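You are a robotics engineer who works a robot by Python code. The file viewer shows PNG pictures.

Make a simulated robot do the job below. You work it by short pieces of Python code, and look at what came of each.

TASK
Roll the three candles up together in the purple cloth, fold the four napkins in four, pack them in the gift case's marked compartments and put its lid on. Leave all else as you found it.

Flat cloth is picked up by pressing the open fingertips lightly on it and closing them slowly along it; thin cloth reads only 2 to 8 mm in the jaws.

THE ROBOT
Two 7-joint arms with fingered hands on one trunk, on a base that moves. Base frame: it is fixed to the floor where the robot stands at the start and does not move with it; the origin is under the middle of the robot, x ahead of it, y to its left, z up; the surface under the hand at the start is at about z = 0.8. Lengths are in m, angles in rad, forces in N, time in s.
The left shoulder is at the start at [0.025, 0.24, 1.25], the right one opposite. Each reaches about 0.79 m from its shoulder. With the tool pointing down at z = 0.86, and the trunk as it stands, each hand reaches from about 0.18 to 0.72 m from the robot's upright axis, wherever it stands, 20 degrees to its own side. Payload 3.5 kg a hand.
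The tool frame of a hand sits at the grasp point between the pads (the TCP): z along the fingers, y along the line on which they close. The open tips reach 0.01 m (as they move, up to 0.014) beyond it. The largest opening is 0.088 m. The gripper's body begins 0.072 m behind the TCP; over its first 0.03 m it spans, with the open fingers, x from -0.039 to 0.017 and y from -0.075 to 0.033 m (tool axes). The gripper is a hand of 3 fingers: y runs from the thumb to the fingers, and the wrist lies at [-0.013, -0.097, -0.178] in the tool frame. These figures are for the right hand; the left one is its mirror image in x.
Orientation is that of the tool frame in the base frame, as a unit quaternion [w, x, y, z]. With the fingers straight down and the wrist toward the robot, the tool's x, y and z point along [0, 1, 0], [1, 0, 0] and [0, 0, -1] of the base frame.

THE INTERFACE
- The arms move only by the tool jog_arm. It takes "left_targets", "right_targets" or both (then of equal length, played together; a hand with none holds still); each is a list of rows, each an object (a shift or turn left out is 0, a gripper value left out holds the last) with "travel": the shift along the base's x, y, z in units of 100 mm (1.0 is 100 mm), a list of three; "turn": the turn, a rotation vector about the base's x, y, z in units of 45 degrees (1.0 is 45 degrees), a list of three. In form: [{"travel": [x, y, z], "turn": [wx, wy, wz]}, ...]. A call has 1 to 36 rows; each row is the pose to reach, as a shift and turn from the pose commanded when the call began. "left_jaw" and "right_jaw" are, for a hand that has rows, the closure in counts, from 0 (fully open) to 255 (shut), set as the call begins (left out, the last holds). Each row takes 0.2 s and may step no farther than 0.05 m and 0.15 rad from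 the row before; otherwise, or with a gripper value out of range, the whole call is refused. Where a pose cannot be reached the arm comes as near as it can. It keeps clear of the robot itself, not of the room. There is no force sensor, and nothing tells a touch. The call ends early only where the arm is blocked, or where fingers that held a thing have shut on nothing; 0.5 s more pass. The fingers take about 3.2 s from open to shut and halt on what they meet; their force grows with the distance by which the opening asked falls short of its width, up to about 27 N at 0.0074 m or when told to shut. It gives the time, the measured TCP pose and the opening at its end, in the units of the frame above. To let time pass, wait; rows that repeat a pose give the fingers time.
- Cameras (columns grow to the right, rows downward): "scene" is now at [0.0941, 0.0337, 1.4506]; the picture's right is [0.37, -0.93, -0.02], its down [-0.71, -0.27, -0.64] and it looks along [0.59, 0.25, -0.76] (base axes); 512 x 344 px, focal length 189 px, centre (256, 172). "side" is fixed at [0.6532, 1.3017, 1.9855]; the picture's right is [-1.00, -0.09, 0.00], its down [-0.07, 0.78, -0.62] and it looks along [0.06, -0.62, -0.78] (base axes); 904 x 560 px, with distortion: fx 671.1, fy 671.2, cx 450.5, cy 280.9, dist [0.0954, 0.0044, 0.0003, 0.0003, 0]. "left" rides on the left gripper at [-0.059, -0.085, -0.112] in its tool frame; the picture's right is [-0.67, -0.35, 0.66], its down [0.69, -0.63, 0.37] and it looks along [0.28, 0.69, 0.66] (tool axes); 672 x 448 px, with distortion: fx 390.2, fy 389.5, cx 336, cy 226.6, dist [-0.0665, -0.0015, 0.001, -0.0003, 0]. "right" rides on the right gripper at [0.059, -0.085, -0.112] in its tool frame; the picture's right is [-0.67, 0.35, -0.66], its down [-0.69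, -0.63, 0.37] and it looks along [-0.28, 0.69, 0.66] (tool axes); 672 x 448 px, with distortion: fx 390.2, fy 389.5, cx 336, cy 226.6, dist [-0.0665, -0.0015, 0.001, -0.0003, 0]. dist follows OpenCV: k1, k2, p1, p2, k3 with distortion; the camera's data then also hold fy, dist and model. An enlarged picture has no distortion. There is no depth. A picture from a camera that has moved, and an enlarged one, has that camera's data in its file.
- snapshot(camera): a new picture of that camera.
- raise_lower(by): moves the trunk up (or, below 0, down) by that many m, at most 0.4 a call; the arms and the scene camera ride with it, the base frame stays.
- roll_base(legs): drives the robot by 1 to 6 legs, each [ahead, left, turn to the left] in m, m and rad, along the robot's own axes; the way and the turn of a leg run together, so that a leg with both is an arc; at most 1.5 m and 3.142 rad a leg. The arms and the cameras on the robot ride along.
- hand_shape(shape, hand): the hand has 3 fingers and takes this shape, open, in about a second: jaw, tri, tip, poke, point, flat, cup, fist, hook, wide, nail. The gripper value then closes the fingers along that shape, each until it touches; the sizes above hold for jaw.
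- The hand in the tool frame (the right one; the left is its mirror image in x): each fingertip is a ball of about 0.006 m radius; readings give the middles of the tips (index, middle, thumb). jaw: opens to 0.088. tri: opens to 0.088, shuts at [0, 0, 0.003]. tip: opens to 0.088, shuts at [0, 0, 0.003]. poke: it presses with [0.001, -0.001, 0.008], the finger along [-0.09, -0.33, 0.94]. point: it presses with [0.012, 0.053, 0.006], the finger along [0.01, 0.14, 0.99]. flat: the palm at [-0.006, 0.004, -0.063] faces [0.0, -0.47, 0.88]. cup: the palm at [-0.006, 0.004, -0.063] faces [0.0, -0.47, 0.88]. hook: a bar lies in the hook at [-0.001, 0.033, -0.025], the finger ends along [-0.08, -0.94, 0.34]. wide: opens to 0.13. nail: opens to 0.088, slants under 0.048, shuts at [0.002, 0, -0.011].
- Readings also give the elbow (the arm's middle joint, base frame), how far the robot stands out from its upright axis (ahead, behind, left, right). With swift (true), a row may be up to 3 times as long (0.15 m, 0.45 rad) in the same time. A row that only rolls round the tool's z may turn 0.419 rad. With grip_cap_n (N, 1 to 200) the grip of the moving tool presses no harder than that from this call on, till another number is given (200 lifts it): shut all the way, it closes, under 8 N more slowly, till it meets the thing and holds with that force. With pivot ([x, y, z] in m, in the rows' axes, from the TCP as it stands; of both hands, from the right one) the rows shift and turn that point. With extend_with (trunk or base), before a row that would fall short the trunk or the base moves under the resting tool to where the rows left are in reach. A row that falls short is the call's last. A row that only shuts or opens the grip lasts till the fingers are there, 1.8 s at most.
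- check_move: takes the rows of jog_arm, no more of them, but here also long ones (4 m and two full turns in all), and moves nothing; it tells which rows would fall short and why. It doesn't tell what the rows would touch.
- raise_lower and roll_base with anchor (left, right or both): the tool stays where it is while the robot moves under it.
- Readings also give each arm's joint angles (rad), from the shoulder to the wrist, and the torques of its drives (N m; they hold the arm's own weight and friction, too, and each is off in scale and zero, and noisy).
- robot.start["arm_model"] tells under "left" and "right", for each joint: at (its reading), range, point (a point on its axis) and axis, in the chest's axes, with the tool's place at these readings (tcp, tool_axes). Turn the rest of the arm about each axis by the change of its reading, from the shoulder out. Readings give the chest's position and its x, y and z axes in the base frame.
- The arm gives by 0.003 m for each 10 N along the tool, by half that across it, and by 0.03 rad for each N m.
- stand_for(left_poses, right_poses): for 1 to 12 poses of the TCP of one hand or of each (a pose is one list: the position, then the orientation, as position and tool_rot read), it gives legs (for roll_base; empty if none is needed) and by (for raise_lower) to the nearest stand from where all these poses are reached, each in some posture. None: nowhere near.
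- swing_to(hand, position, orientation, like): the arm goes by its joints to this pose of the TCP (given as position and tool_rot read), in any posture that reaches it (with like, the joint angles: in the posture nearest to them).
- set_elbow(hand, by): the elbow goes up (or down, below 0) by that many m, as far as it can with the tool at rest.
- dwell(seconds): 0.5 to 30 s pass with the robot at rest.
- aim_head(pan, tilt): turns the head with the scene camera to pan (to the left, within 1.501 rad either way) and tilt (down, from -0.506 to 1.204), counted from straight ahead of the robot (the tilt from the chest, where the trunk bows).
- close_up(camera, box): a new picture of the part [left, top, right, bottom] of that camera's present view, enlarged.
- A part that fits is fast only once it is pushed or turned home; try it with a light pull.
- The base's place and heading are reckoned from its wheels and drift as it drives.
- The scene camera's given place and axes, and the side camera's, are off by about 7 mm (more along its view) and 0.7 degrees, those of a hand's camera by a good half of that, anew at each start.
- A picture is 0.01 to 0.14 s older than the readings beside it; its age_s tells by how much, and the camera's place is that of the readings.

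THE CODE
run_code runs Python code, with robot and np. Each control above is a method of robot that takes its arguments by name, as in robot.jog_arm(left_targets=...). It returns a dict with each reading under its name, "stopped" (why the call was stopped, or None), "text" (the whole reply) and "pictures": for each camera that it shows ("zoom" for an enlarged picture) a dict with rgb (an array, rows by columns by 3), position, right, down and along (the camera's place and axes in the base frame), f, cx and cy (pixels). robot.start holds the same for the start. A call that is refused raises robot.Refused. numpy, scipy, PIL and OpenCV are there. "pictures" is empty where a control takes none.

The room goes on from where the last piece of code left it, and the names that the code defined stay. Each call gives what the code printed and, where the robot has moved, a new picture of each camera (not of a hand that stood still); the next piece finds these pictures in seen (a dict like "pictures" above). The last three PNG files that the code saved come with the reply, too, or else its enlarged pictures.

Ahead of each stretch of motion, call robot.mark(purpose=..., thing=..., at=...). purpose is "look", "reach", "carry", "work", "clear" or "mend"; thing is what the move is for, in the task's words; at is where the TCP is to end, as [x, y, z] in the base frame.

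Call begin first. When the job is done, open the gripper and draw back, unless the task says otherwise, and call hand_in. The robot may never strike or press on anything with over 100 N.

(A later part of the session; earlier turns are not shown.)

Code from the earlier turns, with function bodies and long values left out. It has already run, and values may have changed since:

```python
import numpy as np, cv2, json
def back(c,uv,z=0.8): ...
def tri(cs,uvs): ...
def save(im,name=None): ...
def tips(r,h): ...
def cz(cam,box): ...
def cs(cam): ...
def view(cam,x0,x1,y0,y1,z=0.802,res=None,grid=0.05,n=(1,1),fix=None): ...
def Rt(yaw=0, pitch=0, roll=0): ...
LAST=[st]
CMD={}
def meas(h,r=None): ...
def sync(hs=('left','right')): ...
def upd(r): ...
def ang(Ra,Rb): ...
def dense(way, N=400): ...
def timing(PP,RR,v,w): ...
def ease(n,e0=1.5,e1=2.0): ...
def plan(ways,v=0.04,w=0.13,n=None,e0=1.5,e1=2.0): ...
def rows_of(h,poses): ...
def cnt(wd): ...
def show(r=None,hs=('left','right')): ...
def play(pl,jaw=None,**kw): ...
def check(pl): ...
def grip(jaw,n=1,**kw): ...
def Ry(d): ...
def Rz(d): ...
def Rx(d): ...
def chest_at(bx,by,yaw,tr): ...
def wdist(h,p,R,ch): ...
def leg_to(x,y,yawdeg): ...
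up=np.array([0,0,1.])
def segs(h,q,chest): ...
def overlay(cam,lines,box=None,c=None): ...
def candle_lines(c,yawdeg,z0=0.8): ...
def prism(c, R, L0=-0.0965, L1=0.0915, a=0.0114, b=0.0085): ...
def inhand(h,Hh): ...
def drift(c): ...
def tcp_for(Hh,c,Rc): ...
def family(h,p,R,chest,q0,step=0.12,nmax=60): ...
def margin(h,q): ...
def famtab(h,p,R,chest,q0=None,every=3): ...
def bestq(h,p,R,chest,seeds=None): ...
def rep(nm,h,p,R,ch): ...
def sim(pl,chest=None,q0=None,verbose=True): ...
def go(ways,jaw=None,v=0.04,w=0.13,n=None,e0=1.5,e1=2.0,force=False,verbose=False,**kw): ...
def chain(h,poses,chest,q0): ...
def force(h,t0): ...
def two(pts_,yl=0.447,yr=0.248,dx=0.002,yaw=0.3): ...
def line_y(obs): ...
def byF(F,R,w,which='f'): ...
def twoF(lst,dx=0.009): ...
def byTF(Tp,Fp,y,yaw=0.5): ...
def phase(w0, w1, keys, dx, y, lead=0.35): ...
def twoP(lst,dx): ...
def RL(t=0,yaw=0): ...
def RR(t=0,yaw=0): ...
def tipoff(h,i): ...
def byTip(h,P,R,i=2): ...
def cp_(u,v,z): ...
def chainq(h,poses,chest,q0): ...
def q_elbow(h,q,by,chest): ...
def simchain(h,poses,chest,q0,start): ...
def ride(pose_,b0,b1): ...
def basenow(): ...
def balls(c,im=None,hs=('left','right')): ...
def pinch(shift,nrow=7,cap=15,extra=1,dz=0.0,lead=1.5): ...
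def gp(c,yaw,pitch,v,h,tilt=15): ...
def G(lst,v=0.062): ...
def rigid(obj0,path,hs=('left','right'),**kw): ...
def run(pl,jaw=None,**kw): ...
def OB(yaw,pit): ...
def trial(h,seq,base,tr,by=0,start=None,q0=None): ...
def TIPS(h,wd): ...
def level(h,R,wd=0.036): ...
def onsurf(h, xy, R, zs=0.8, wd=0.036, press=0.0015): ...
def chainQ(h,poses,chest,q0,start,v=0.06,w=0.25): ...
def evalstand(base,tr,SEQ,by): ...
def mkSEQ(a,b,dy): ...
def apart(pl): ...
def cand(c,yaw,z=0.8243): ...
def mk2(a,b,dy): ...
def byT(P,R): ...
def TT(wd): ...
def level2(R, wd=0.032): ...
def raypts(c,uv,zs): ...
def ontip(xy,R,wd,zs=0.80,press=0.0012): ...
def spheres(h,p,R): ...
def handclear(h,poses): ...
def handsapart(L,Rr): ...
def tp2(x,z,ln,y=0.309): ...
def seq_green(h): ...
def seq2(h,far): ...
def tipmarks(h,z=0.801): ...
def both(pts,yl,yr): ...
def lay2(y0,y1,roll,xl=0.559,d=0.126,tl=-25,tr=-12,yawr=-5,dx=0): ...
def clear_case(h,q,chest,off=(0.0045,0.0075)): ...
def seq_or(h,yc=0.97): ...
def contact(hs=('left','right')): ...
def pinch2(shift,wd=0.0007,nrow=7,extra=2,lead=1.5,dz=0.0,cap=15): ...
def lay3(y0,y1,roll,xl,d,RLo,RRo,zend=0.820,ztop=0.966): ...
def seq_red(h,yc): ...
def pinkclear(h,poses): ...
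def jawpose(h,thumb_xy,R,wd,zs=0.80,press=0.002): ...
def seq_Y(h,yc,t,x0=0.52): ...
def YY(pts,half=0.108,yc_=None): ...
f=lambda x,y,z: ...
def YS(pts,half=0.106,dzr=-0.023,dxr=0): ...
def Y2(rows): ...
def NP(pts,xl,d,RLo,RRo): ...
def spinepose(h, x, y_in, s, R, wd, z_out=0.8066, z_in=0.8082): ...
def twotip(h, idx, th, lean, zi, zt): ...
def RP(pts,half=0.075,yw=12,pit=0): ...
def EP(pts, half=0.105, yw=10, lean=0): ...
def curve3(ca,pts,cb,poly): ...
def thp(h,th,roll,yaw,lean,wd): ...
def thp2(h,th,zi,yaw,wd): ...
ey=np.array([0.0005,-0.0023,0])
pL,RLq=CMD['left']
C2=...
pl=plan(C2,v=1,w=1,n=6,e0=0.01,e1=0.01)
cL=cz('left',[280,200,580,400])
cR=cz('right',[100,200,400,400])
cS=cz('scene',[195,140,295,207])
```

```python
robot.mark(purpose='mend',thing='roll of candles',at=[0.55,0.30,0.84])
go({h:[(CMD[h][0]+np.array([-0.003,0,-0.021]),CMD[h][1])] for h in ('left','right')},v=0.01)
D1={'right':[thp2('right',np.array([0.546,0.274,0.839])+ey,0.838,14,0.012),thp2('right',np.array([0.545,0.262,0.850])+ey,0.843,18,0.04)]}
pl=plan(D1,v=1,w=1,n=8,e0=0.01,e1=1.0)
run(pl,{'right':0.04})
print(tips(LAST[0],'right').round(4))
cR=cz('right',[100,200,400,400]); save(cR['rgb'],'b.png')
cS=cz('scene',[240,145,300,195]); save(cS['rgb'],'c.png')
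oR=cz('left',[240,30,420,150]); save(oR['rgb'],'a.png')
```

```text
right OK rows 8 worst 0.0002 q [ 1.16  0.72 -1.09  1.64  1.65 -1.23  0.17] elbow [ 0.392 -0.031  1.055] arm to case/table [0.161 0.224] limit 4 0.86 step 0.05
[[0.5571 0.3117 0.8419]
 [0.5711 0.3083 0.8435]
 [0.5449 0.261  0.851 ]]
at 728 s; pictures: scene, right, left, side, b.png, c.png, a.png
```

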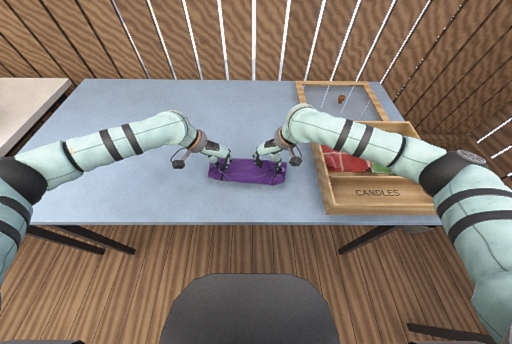

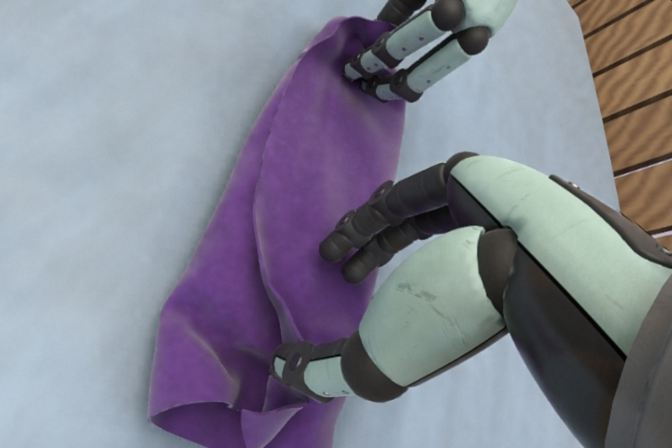

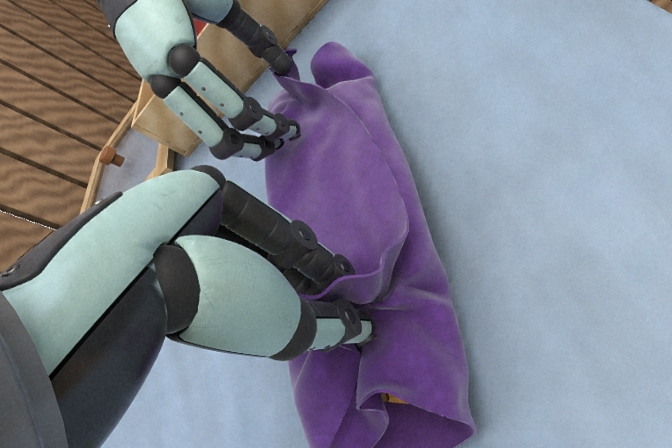

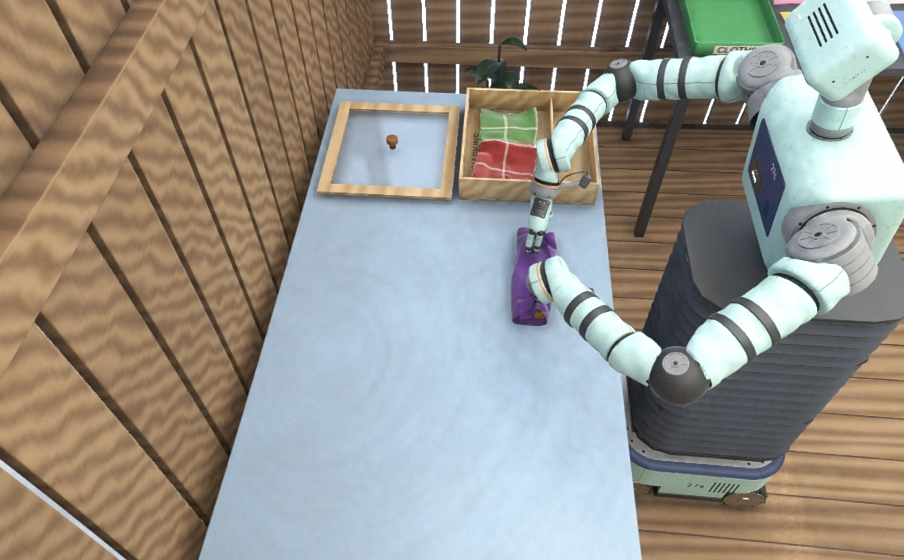

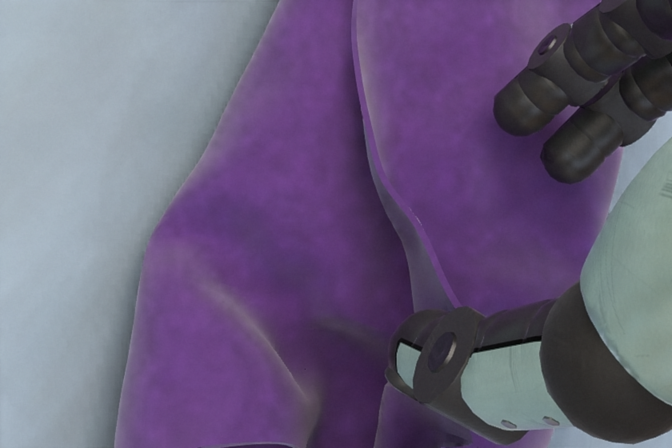

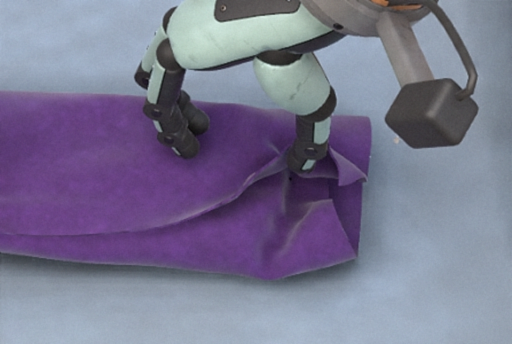

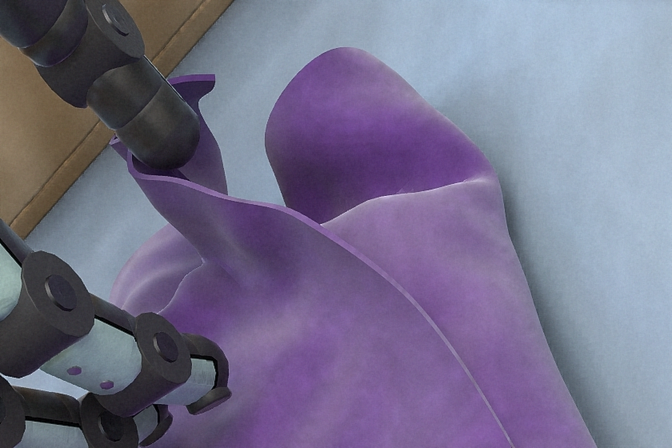

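```python
save(view('scene',0.49,0.63,0.21,0.39,z=0.825,res=0.0002,grid=0.01),'a.png')
print('corner',back(cR,(152,238),0.822),back(cR,(152,238),0.81))
print('ridge',back(oR,(322,225),0.825),back(oR,(490,180),0.825))
print('outer edge',tri([cR,cS],[(385,180),(215,207)]))
```

```text
corner [[0.5037 0.2681 0.822 ]] [[0.506  0.2703 0.81  ]]
ridge [[0.5343 0.2784 0.825 ]] [[0.5037 0.3052 0.825 ]]
outer edge (array([0.5461, 0.2977, 0.8095]), [0.0005820811448391296, 0.0005820811448391749])
at 728 s; pictures: a.png
```

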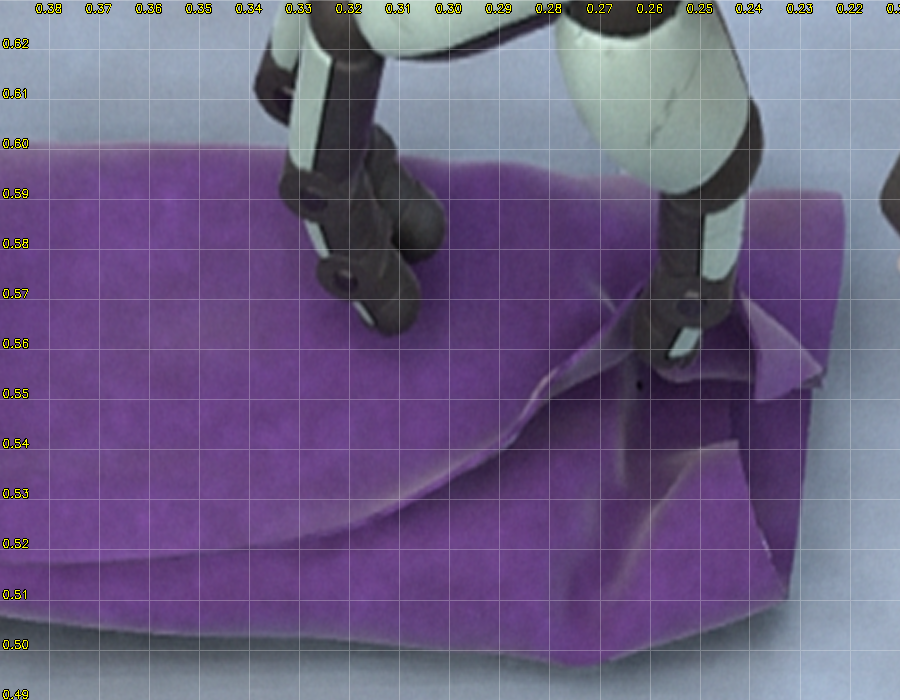

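```python
E1=thp2('right',np.array([0.533,0.281,0.8283])+ey,0.8288,32,0.037)
print((TIPS('right',0.037)@E1[1].T+E1[0]).round(4).tolist())
E2=thp2('right',np.array([0.547,0.313,0.8286])+ey,0.8288,24,0.0)
print(handsapart([CMD['left']]*2,[E1,E2]))
t0={h:np.array(LAST[0][h+'_joint torques']) for h in ('left','right')}
go({'right':[(E1[0]+np.array([-0.005,-0.004,0.016]),E1[1]),E1]},jaw={'right':0.037},v=0.012)
contact(('right',))
cR=cz('right',[160,200,460,400]); save(cR['rgb'],'b.png')
cS=cz('scene',[240,145,300,195]); save(cS['rgb'],'c.png')
```

```text
[[0.5552, 0.3225, 0.8288], [0.5675, 0.3161, 0.8285], [0.5335, 0.2787, 0.8283]]
[0.047 0.028]
right [1.3 0.  2.9] [[0.5549, 0.3253, 0.8306], [0.5338, 0.2806, 0.8305]] [-0.0002  0.0023  0.001 ] 0.0378
at 730 s; pictures: scene, right, side, b.png, c.png
```

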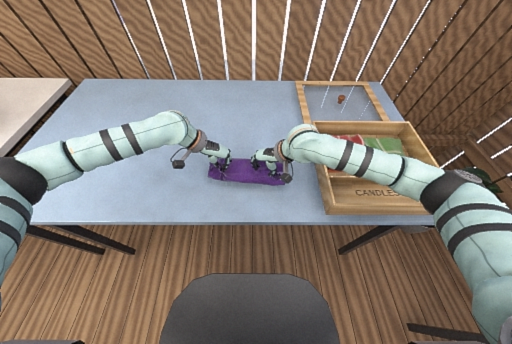

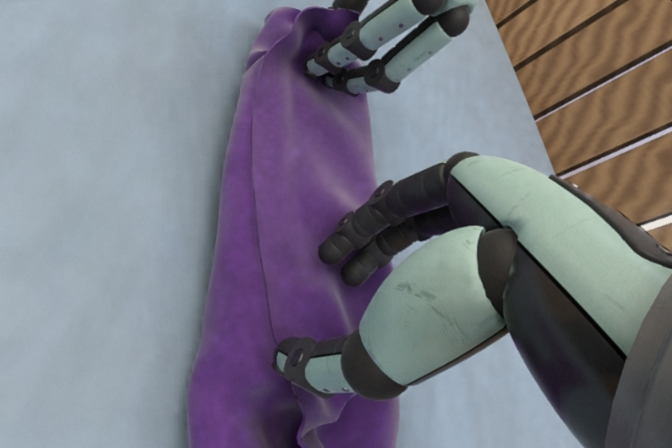

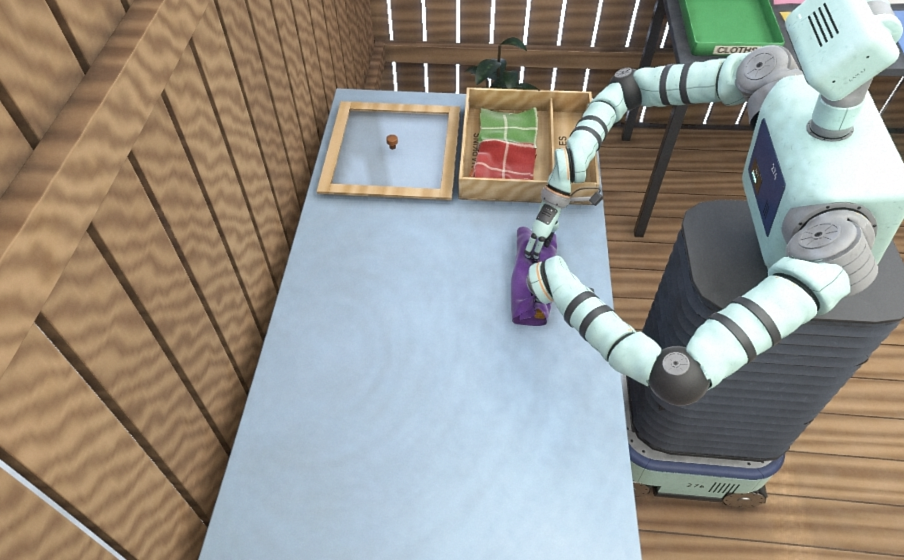

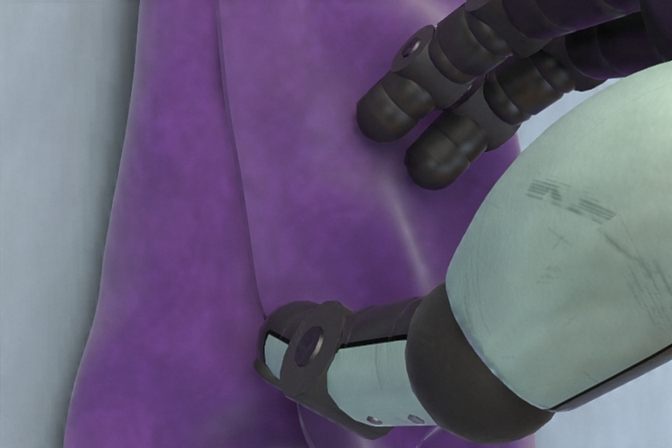

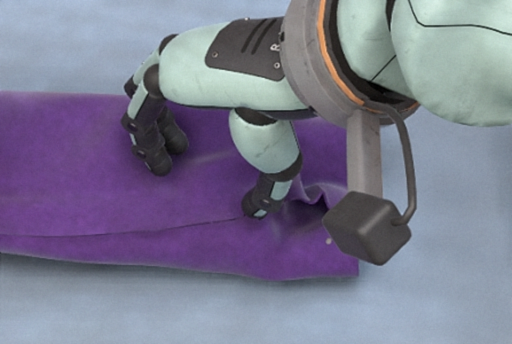

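```python
p,R=CMD['right']
F1=(p+np.array([0.013,0,-0.0003]),R)
def ip(h,idx,zt,yaw,wd):
    s=1 if h=='left' else -1
    best=min(np.arange(-25,25,0.1),key=lambda r:abs((lambda p,R:(p+R@TIPS(h,wd)[0])[2])(*thp(h,(0,0,zt),r,yaw,0,wd))-idx[2]))
    _,R=thp(h,(0,0,zt),best,yaw,0,wd); return np.array(idx)-R@TIPS(h,wd)[0],R
idx=F1[0]+F1[1]@TIPS('right',0.037)[0]
F2=ip('right',idx,0.8345,35,0.037); F3=ip('right',idx,0.8345,46,0.041); F4=ip('right',idx,0.8283,47,0.041)
print((TIPS('right',0.041)@F4[1].T+F4[0]).round(4).tolist(),handsapart([CMD['left']]*2,[F1,F4]))
go({'right':[F1]},v=0.008)
go({'right':[F2,F3,F4]},jaw={'right':0.041},v=0.01,w=0.08)
contact(('right',))
cR=cz('right',[160,200,460,400]); save(cR['rgb'],'b.png')
cS=cz('scene',[240,145,300,195]); save(cS['rgb'],'c.png')
```

```text
[[0.5682, 0.3225, 0.8285], [0.5784, 0.3131, 0.8282], [0.533, 0.2831, 0.8283]] [0.049 0.051]
right [1.6 0.1 4.5] [[0.568, 0.3256, 0.829], [0.5312, 0.2855, 0.8308]] [-0.001   0.0025  0.0017] 0.041
at 733 s; pictures: scene, right, side, b.png, c.png
```

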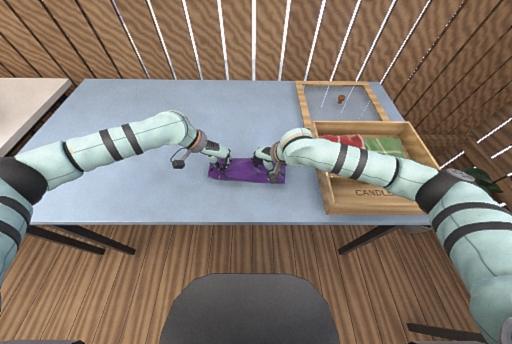

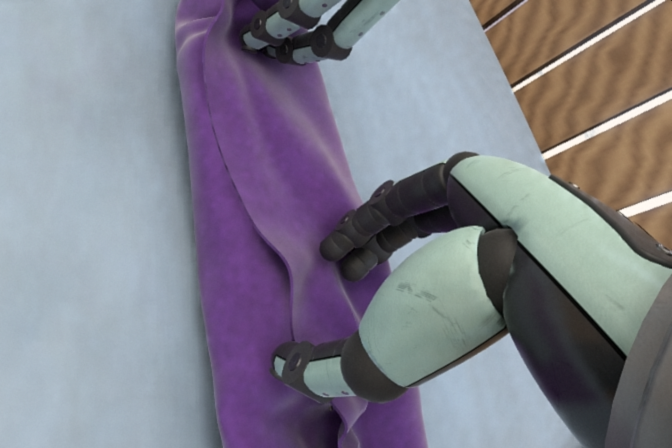

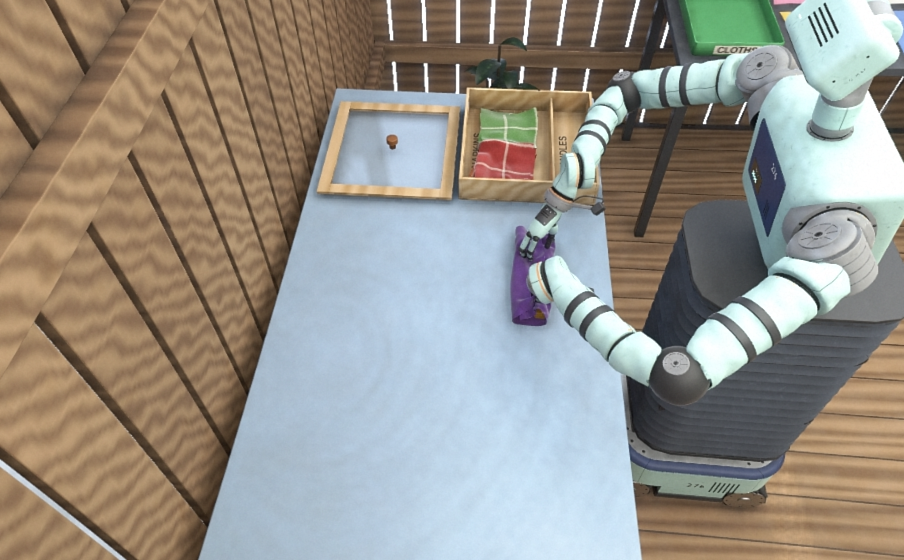

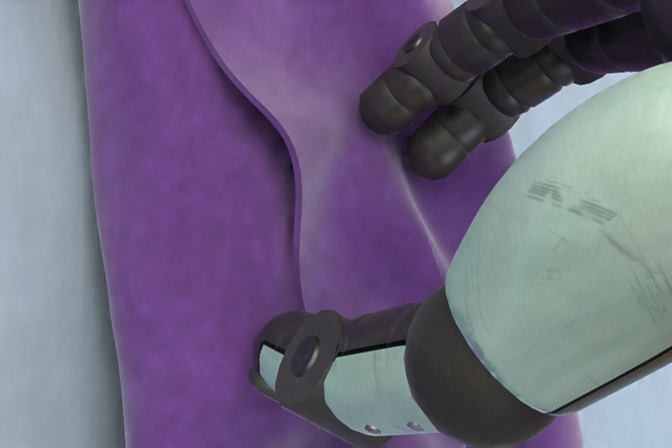

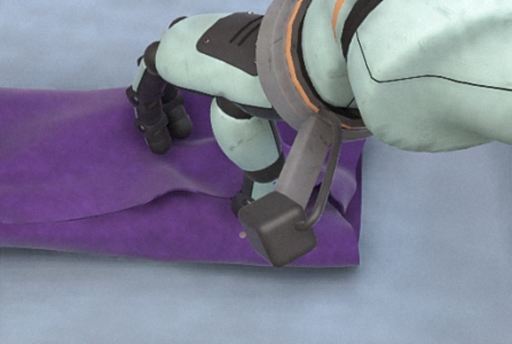

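```python
p,R=CMD['right']; dirv=R[:,1].copy(); dirv[2]=0
robot.mark(purpose='carry',thing='roll of candles',at=(p+up*0.03).tolist())
pinch2({'right':dirv*0.006+up*0.0004},wd=0.0,nrow=7,extra=2,cap=12,dz=0.0015)
pl_,pr_=CMD['left'][0],CMD['right'][0]
print(pl_,pr_)
go({'left':[(np.array([0.554,pl_[1],0.862]),CMD['left'][1])],'right':[(np.array([0.554,pr_[1],0.862]),CMD['right'][1])]},v=0.008)
contact()
for h in ('left','right'): print(LAST[0][h+'_fingertips'])
cS=cz('scene',[195,140,295,207]); save(cS['rgb'],'c.png')
save(cz('right',[210,230,420,370])['rgb'],'a.png')
```

```text
right 0.0 [[0.0061, 0.0021, 0.0041], [-0.0092, -0.0001, 0.0041], [0.0004, -0.008, 0.0039]]
[0.5514 0.4325 0.8369] [0.5569 0.3054 0.8335]
left [-1.6  0.9 -0.6] [[0.5487, 0.4307, 0.8586], [0.5521, 0.4428, 0.8583]] [-0.0007  0.0019  0.    ] 0.0
right [-1.9 -3.6  3.4] [[0.55, 0.3146, 0.8599], [0.5466, 0.3033, 0.8587]] [-0.0004  0.0027  0.0009] 0.0
[[-0.0053, 0.0026, 0.0034], [0.0087, 0.0024, 0.0044], [0.0006, -0.0085, 0.0036]]
[[0.0072, 0.0018, 0.003], [-0.0068, -0.0002, 0.0043], [0.0013, -0.0084, 0.0042]]
at 737 s; pictures: scene, right, left, side, c.png, a.png
```

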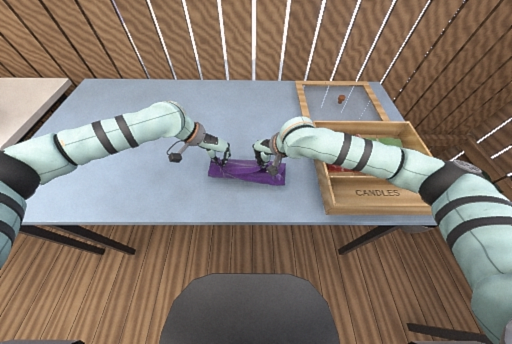

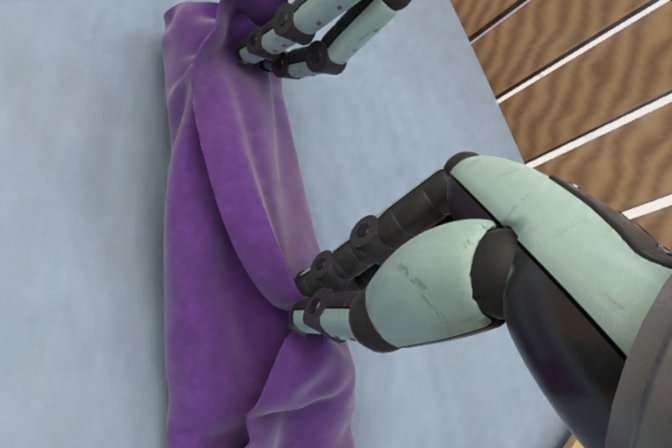

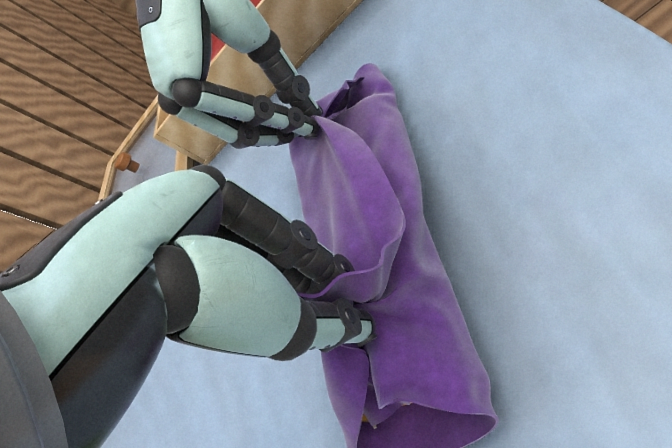

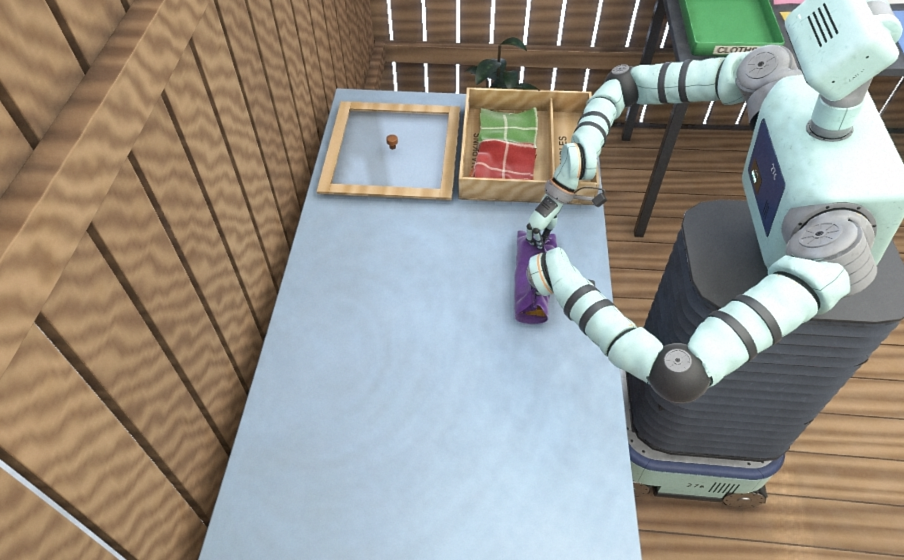

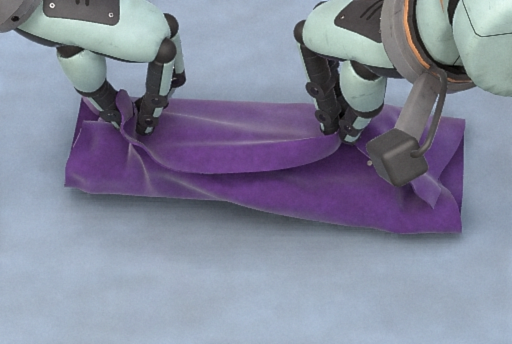

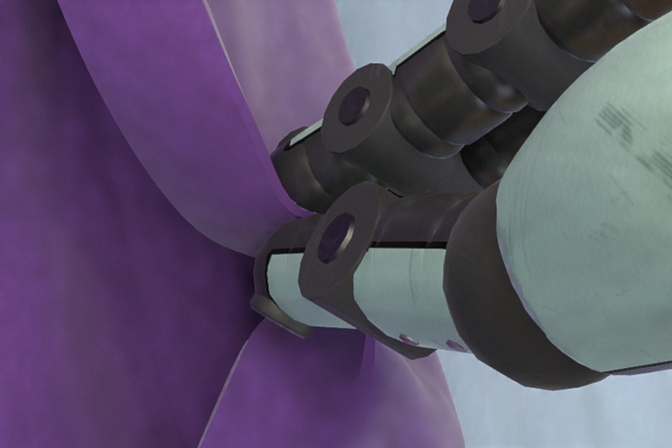

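```python
robot.mark(purpose='mend',thing='roll of candles',at=[0.55,0.243,0.86])
pl_,pr_=CMD['left'][0],CMD['right'][0]
go({'left':[(np.array([0.551,pl_[1],0.839]),CMD['left'][1])],'right':[(np.array([0.546,pr_[1]-0.004,0.839]),CMD['right'][1])]},v=0.01)
p,R=CMD['right']
run({'right':[(p+np.array([-0.002,-0.002,0.001])*k,R) for k in (1,2,2)]},{'right':0.02})
G0=(np.array([0.549,0.243,0.868]),level('right',Rt(5,0),0.08))
W={'right':[(p+np.array([-0.006,-0.012,0.028]),R),G0]}
pl=plan(W,0.014,0.08); print(handsapart([CMD['left']]*len(pl['right']),pl['right']).min(),handclear('right',pl['right']),len(pl['right']))
go(W,jaw={'right':0.088},v=0.014,w=0.08,verbose=True)
print(tips(LAST[0],'right').round(4),LAST[0]['right_grip_width'])
save(view('scene',0.48,0.63,0.19,0.39,z=0.812,res=0.0002,grid=0.01),'a.png')
```

```text
right OK rows 3 worst 0.0 q [ 1.04  0.73 -1.09  1.87  1.1  -1.22  0.96] elbow [ 0.371 -0.044  1.025] arm to case/table [0.153 0.217] limit 4 0.65 step 0.01
0.055 (np.float64(0.114), np.float64(0.07)) 12
right OK rows 12 worst 0.0001 q [ 1.03  0.76 -1.04  2.01  1.08 -1.78  1.83] elbow [ 0.368 -0.052  1.028] arm to case/table [0.157 0.223] limit 4 0.5 step 0.11
[[0.5941 0.254  0.8656]
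 [0.5989 0.2401 0.8653]
 [0.4989 0.24   0.8683]] 0.0824
at 742 s; pictures: scene, right, left, side, a.png
```

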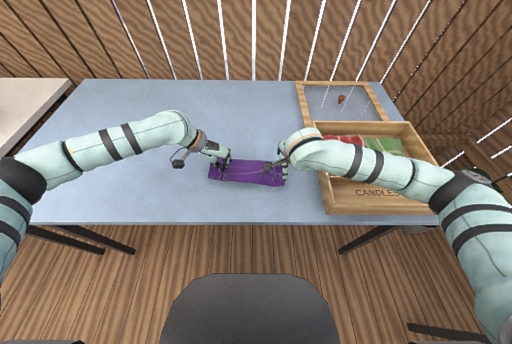

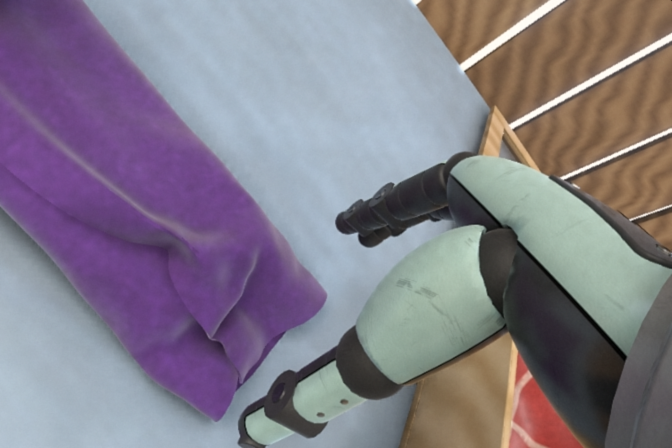

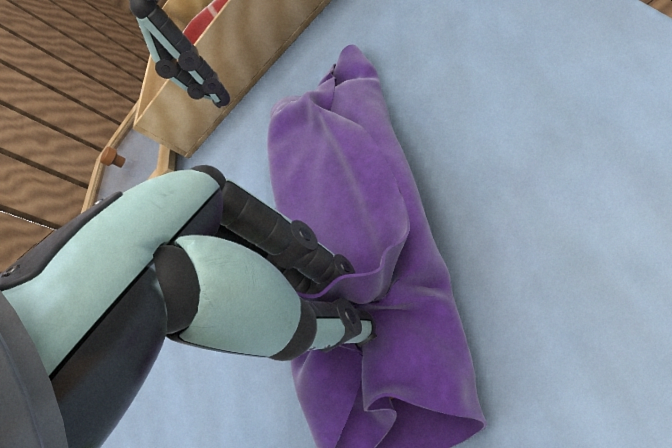

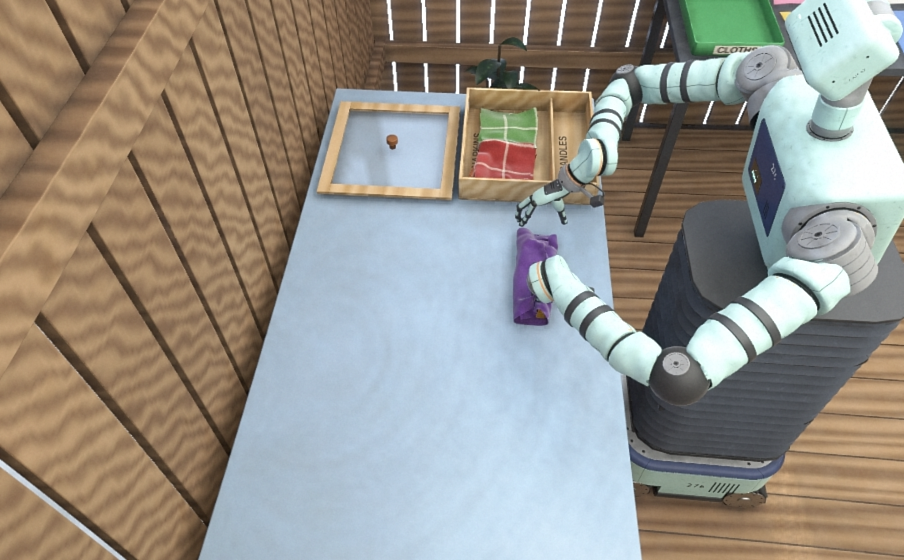

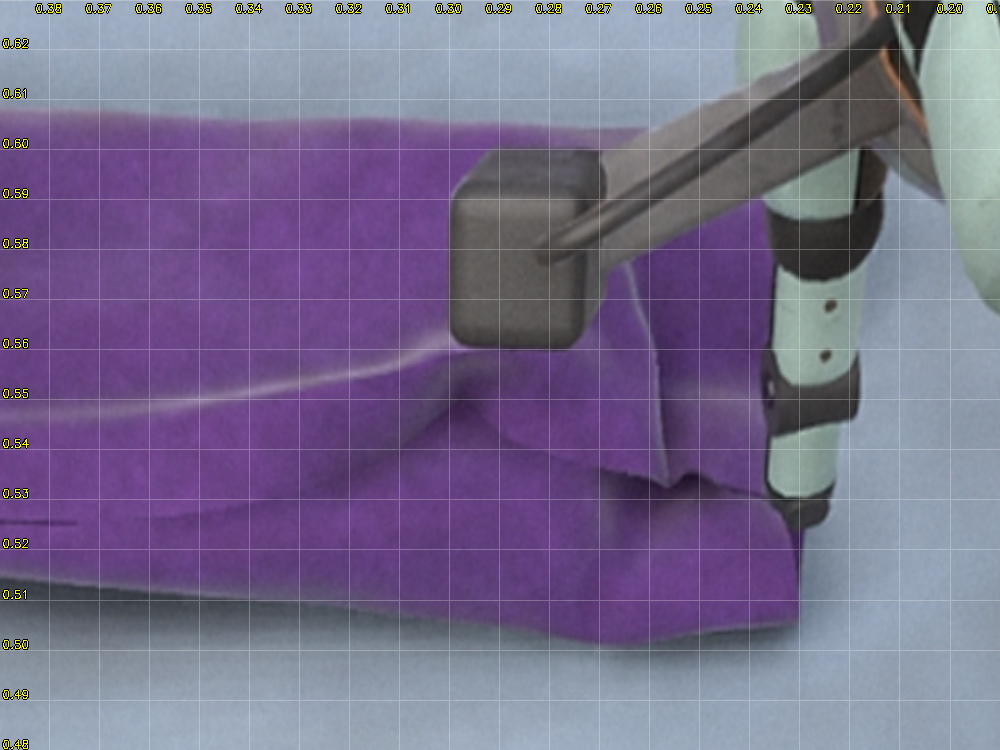

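```python
c=cs('right'); cl_=cs('left')
print(back(c,[(326,296),(218,421),(270,232),(140,368)],0.812).round(4))
print(tri([c,cl_],[(218,421),(350,46)]))
T=tips(LAST[0],'right')
save(overlay('right',[np.r_[t[:2]+[0.001,0.002],0.808] for t in T],box=[110,200,410,448]),'a.png')
```

```text
[[0.5949 0.2173 0.812 ]
 [0.5051 0.2299 0.812 ]
 [0.5969 0.2675 0.812 ]
 [0.5009 0.2701 0.812 ]]
(array([0.5083, 0.2293, 0.8113]), [0.0028781073825013557, 0.0028781073825011])
at 742 s; pictures: a.png
```

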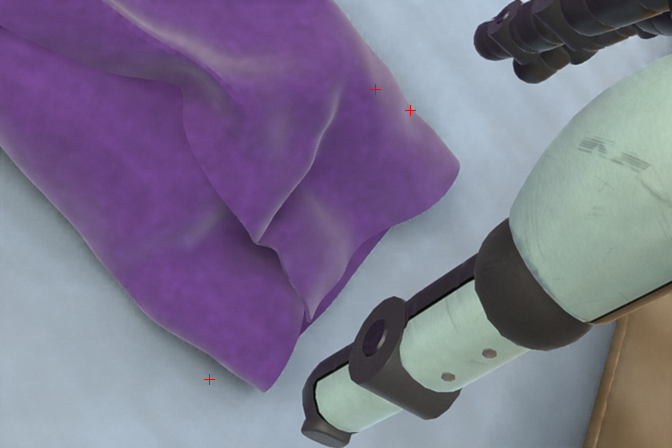

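```python
Tf=np.array(LAST[0]['right_fingertips']); print(Tf)
def rdp(th,pit,yaw=-6):
    R=Rt(yaw,pit); return np.array(th)+ey-R@Tf[2],R
H=[rdp((0.493,0.244,0.835),10),rdp((0.494,0.244,0.813),13),rdp((0.508,0.244,0.8095),11),rdp((0.510,0.244,0.8088),0.7)]
for p,R in H: print((Tf@R.T+p).round(4).tolist())
t0={h:np.array(LAST[0][h+'_joint torques']) for h in ('left','right')}
go({'right':H},v=0.014,w=0.07,verbose=True)
contact(('right',)); print(tips(LAST[0],'right').round(4))
save(cz('right',[160,170,460,448])['rgb'],'a.png')
```

```text
[[ 0.0051  0.0464  0.003 ]
 [-0.0092  0.05    0.0033]
 [-0.0006 -0.0496  0.0007]]
[[0.5885, 0.2374, 0.8494], [0.5906, 0.2228, 0.8497], [0.4935, 0.2417, 0.835]]
[[0.5886, 0.2375, 0.8324], [0.5907, 0.2229, 0.8329], [0.4945, 0.2417, 0.813]]
[[0.6033, 0.2375, 0.8256], [0.6053, 0.2229, 0.826], [0.5085, 0.2417, 0.8095]]
[[0.6066, 0.2373, 0.8077], [0.6087, 0.2227, 0.8074], [0.5105, 0.2417, 0.8088]]
right OK rows 11 worst 0.0002 q [ 0.97  0.67 -1.12  1.86  0.93 -1.78  2.  ] elbow [ 0.362 -0.035  1.001] arm to case/table [0.117 0.176] limit 4 0.46 step 0.09
right [ 0.1  0.4 -0.3] [[0.6061, 0.2394, 0.8078], [0.51, 0.2438, 0.8091]] [-0.0005  0.0021  0.0002] 0.0824
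[[0.6061 0.2394 0.8078]
 [0.6082 0.2248 0.8075]
 [0.51   0.2438 0.8091]]
at 745 s; pictures: scene, right, side, a.png
```

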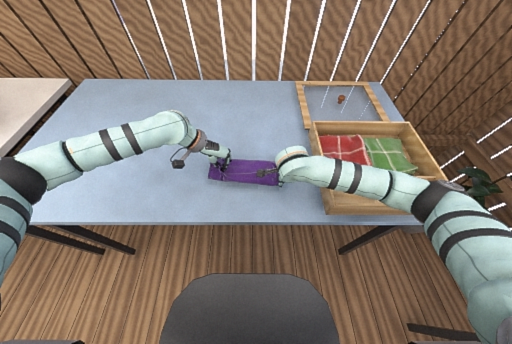

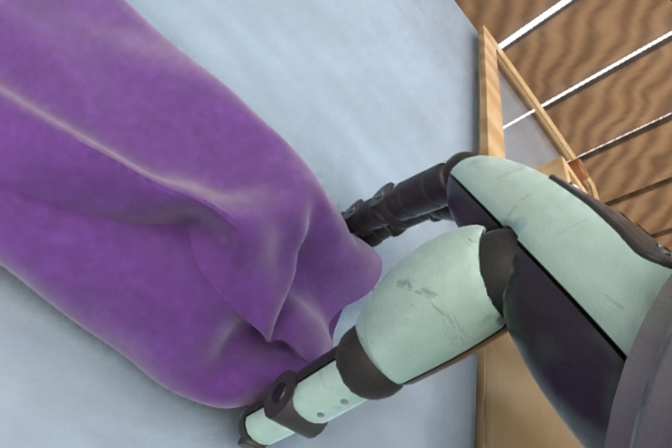

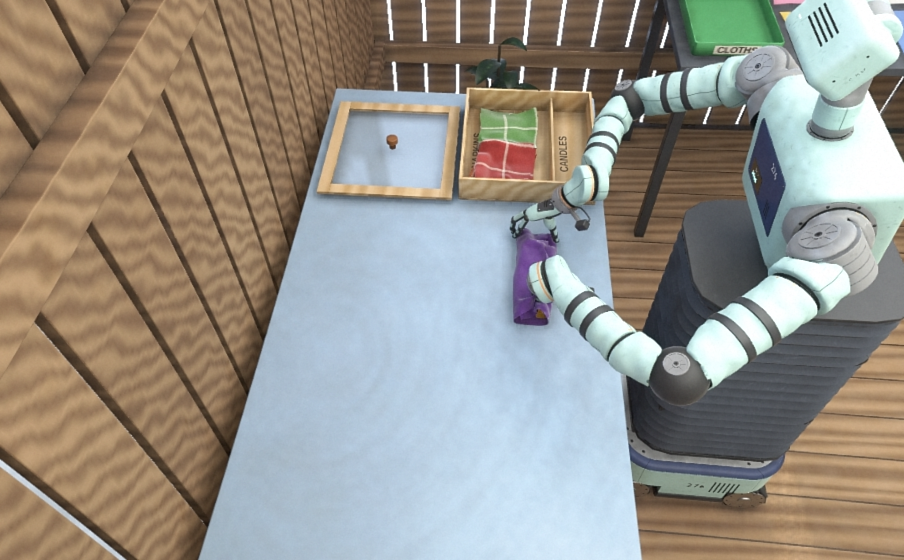

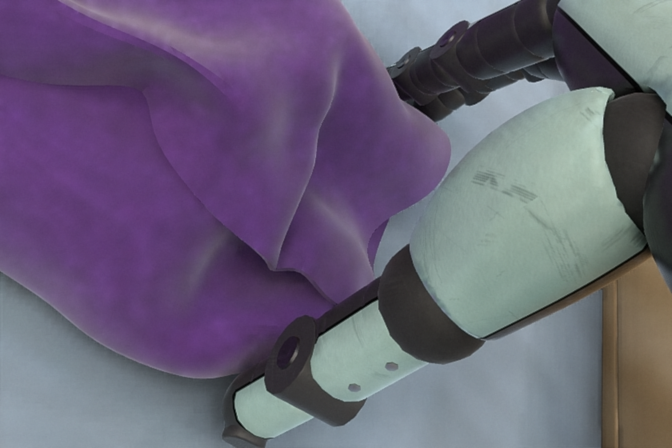

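```python
show(LAST[0])
```

```text
left p [0.5507 0.4344 0.8395] err mm [-0.3  1.9  0.5] ang 0.4 w 0.0 elb [0.347, 0.742, 1.061] q [1.079, 0.894, -1.091, 1.655, 1.852, -1.023, -0.297]
right p [0.5594 0.2392 0.8103] err mm [-0.5  2.1  0.2] ang 0.1 w 0.0824 elb [0.361, -0.033, 1.004] q [0.977, 0.675, -1.122, 1.869, 0.935, -1.787, 2.007]
t 744.6 base [0.0568, 0.3241, 0.016] chest [0.0718, 0.3265, 1.1536] [0.9904, 0.0183, -0.1368] trunk [-0.23, 0.225]
at 745 s; pictures: none, as the robot has not moved
```

```python
im=view('scene',0.44,0.68,0.14,0.54,z=0.82,res=0.0004,grid=0.02); save(im,'a.png')
save(cs('right')['rgb'],'b.png')
save(cs('side')['rgb'],'c.png')
```

```text
at 745 s; pictures: a.png, b.png, c.png
```

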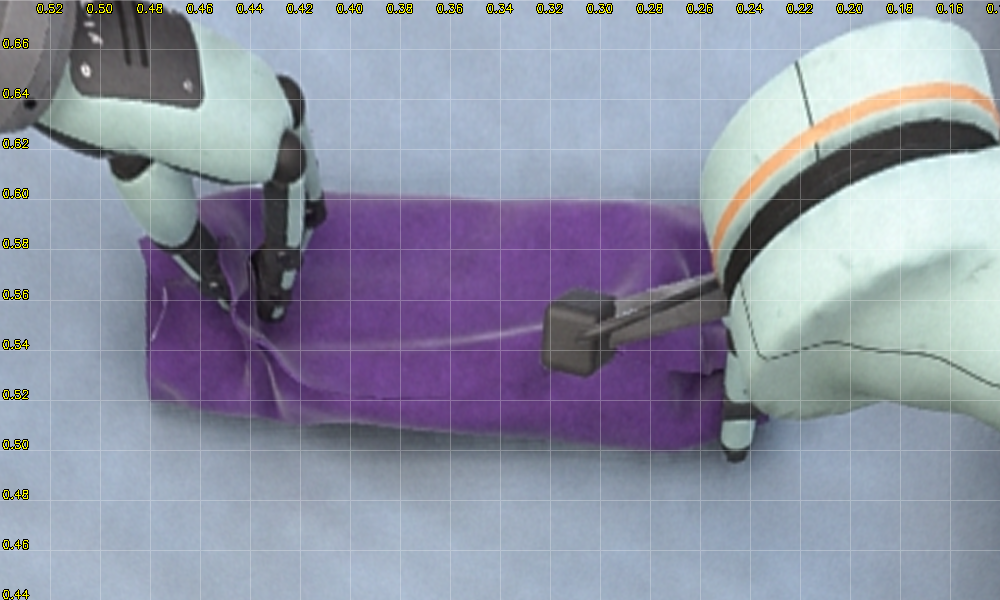

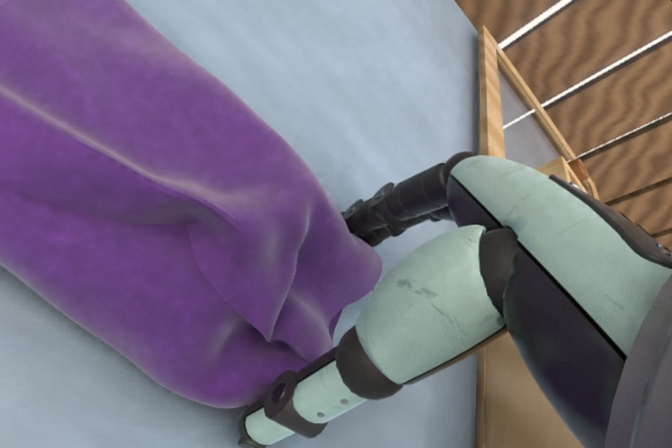

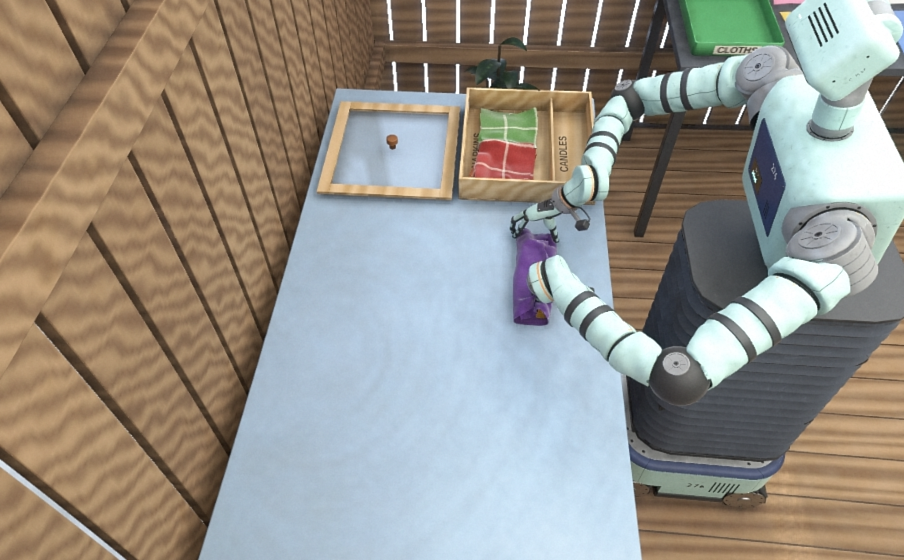

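```python
for w_ in (0.083,0.06,0.04,0.02,0.0):
    print(w_, (TIPS('right',w_)@CMD['right'][1].T)[:,2].round(4))
p,R=CMD['right']
tgt=p+np.array([-0.003,0.011,0.0015])
robot.mark(purpose='reach',thing='right end of the rolled purple cloth',at=tgt.tolist())
n=17
pl={'right':[(p+np.array([-0.003,0.011,0])*min(1,(i+1)/9)+up*0.0018*min(1,(i+1)/5),R) for i in range(n)]}
r=run(pl,{'right':0.0},grip_cap_n=12)
show(); print(LAST[0]['right_fingertips']); print(tips(LAST[0],'right'))
im=view('scene',0.44,0.68,0.14,0.54,z=0.82,res=0.0004,grid=0.02); save(im,'a.png')
save(cs('right')['rgb'],'b.png')
save(cz('side',[480,180,620,340])['rgb'],'c.png')
```

```text
0.083 [-0.0026 -0.0029 -0.0038]
0.06 [-0.0028 -0.0031 -0.0036]
0.04 [-0.0029 -0.0032 -0.0035]
0.02 [-0.003  -0.0033 -0.0034]
0.0 [-0.0031 -0.0034 -0.0033]
right OK rows 17 worst 0.0 q [ 0.98  0.64 -1.13  1.86  0.94 -1.81  2.02] elbow [ 0.365 -0.026  1.   ] arm to case/table [0.126 0.187] limit 4 0.65 step 0.01
left p [0.5506 0.4344 0.8395] err mm [-0.4  1.9  0.5] ang 0.4 w 0.0 elb [0.347, 0.742, 1.061] q [1.079, 0.892, -1.091, 1.655, 1.852, -1.023, -0.297]
right p [0.5558 0.2509 0.813 ] err mm [-1.1  2.8  1.1] ang 0.1 w 0.0 elb [0.363, -0.024, 1.001] q [0.983, 0.642, -1.122, 1.866, 0.948, -1.827, 2.033]
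t 748.4 base [0.0568, 0.3241, 0.016] chest [0.0715, 0.3266, 1.1536] [0.9905, 0.0183, -0.1366] trunk [-0.23, 0.225]
[[0.0038, 0.0037, 0.0039], [-0.0088, 0.0022, 0.0034], [-0.0004, -0.0104, 0.0031]]
[[0.5599 0.2543 0.8091]
 [0.5571 0.2419 0.8096]
 [0.5454 0.2516 0.8098]]
at 749 s; pictures: scene, right, side, a.png, b.png, c.png
```

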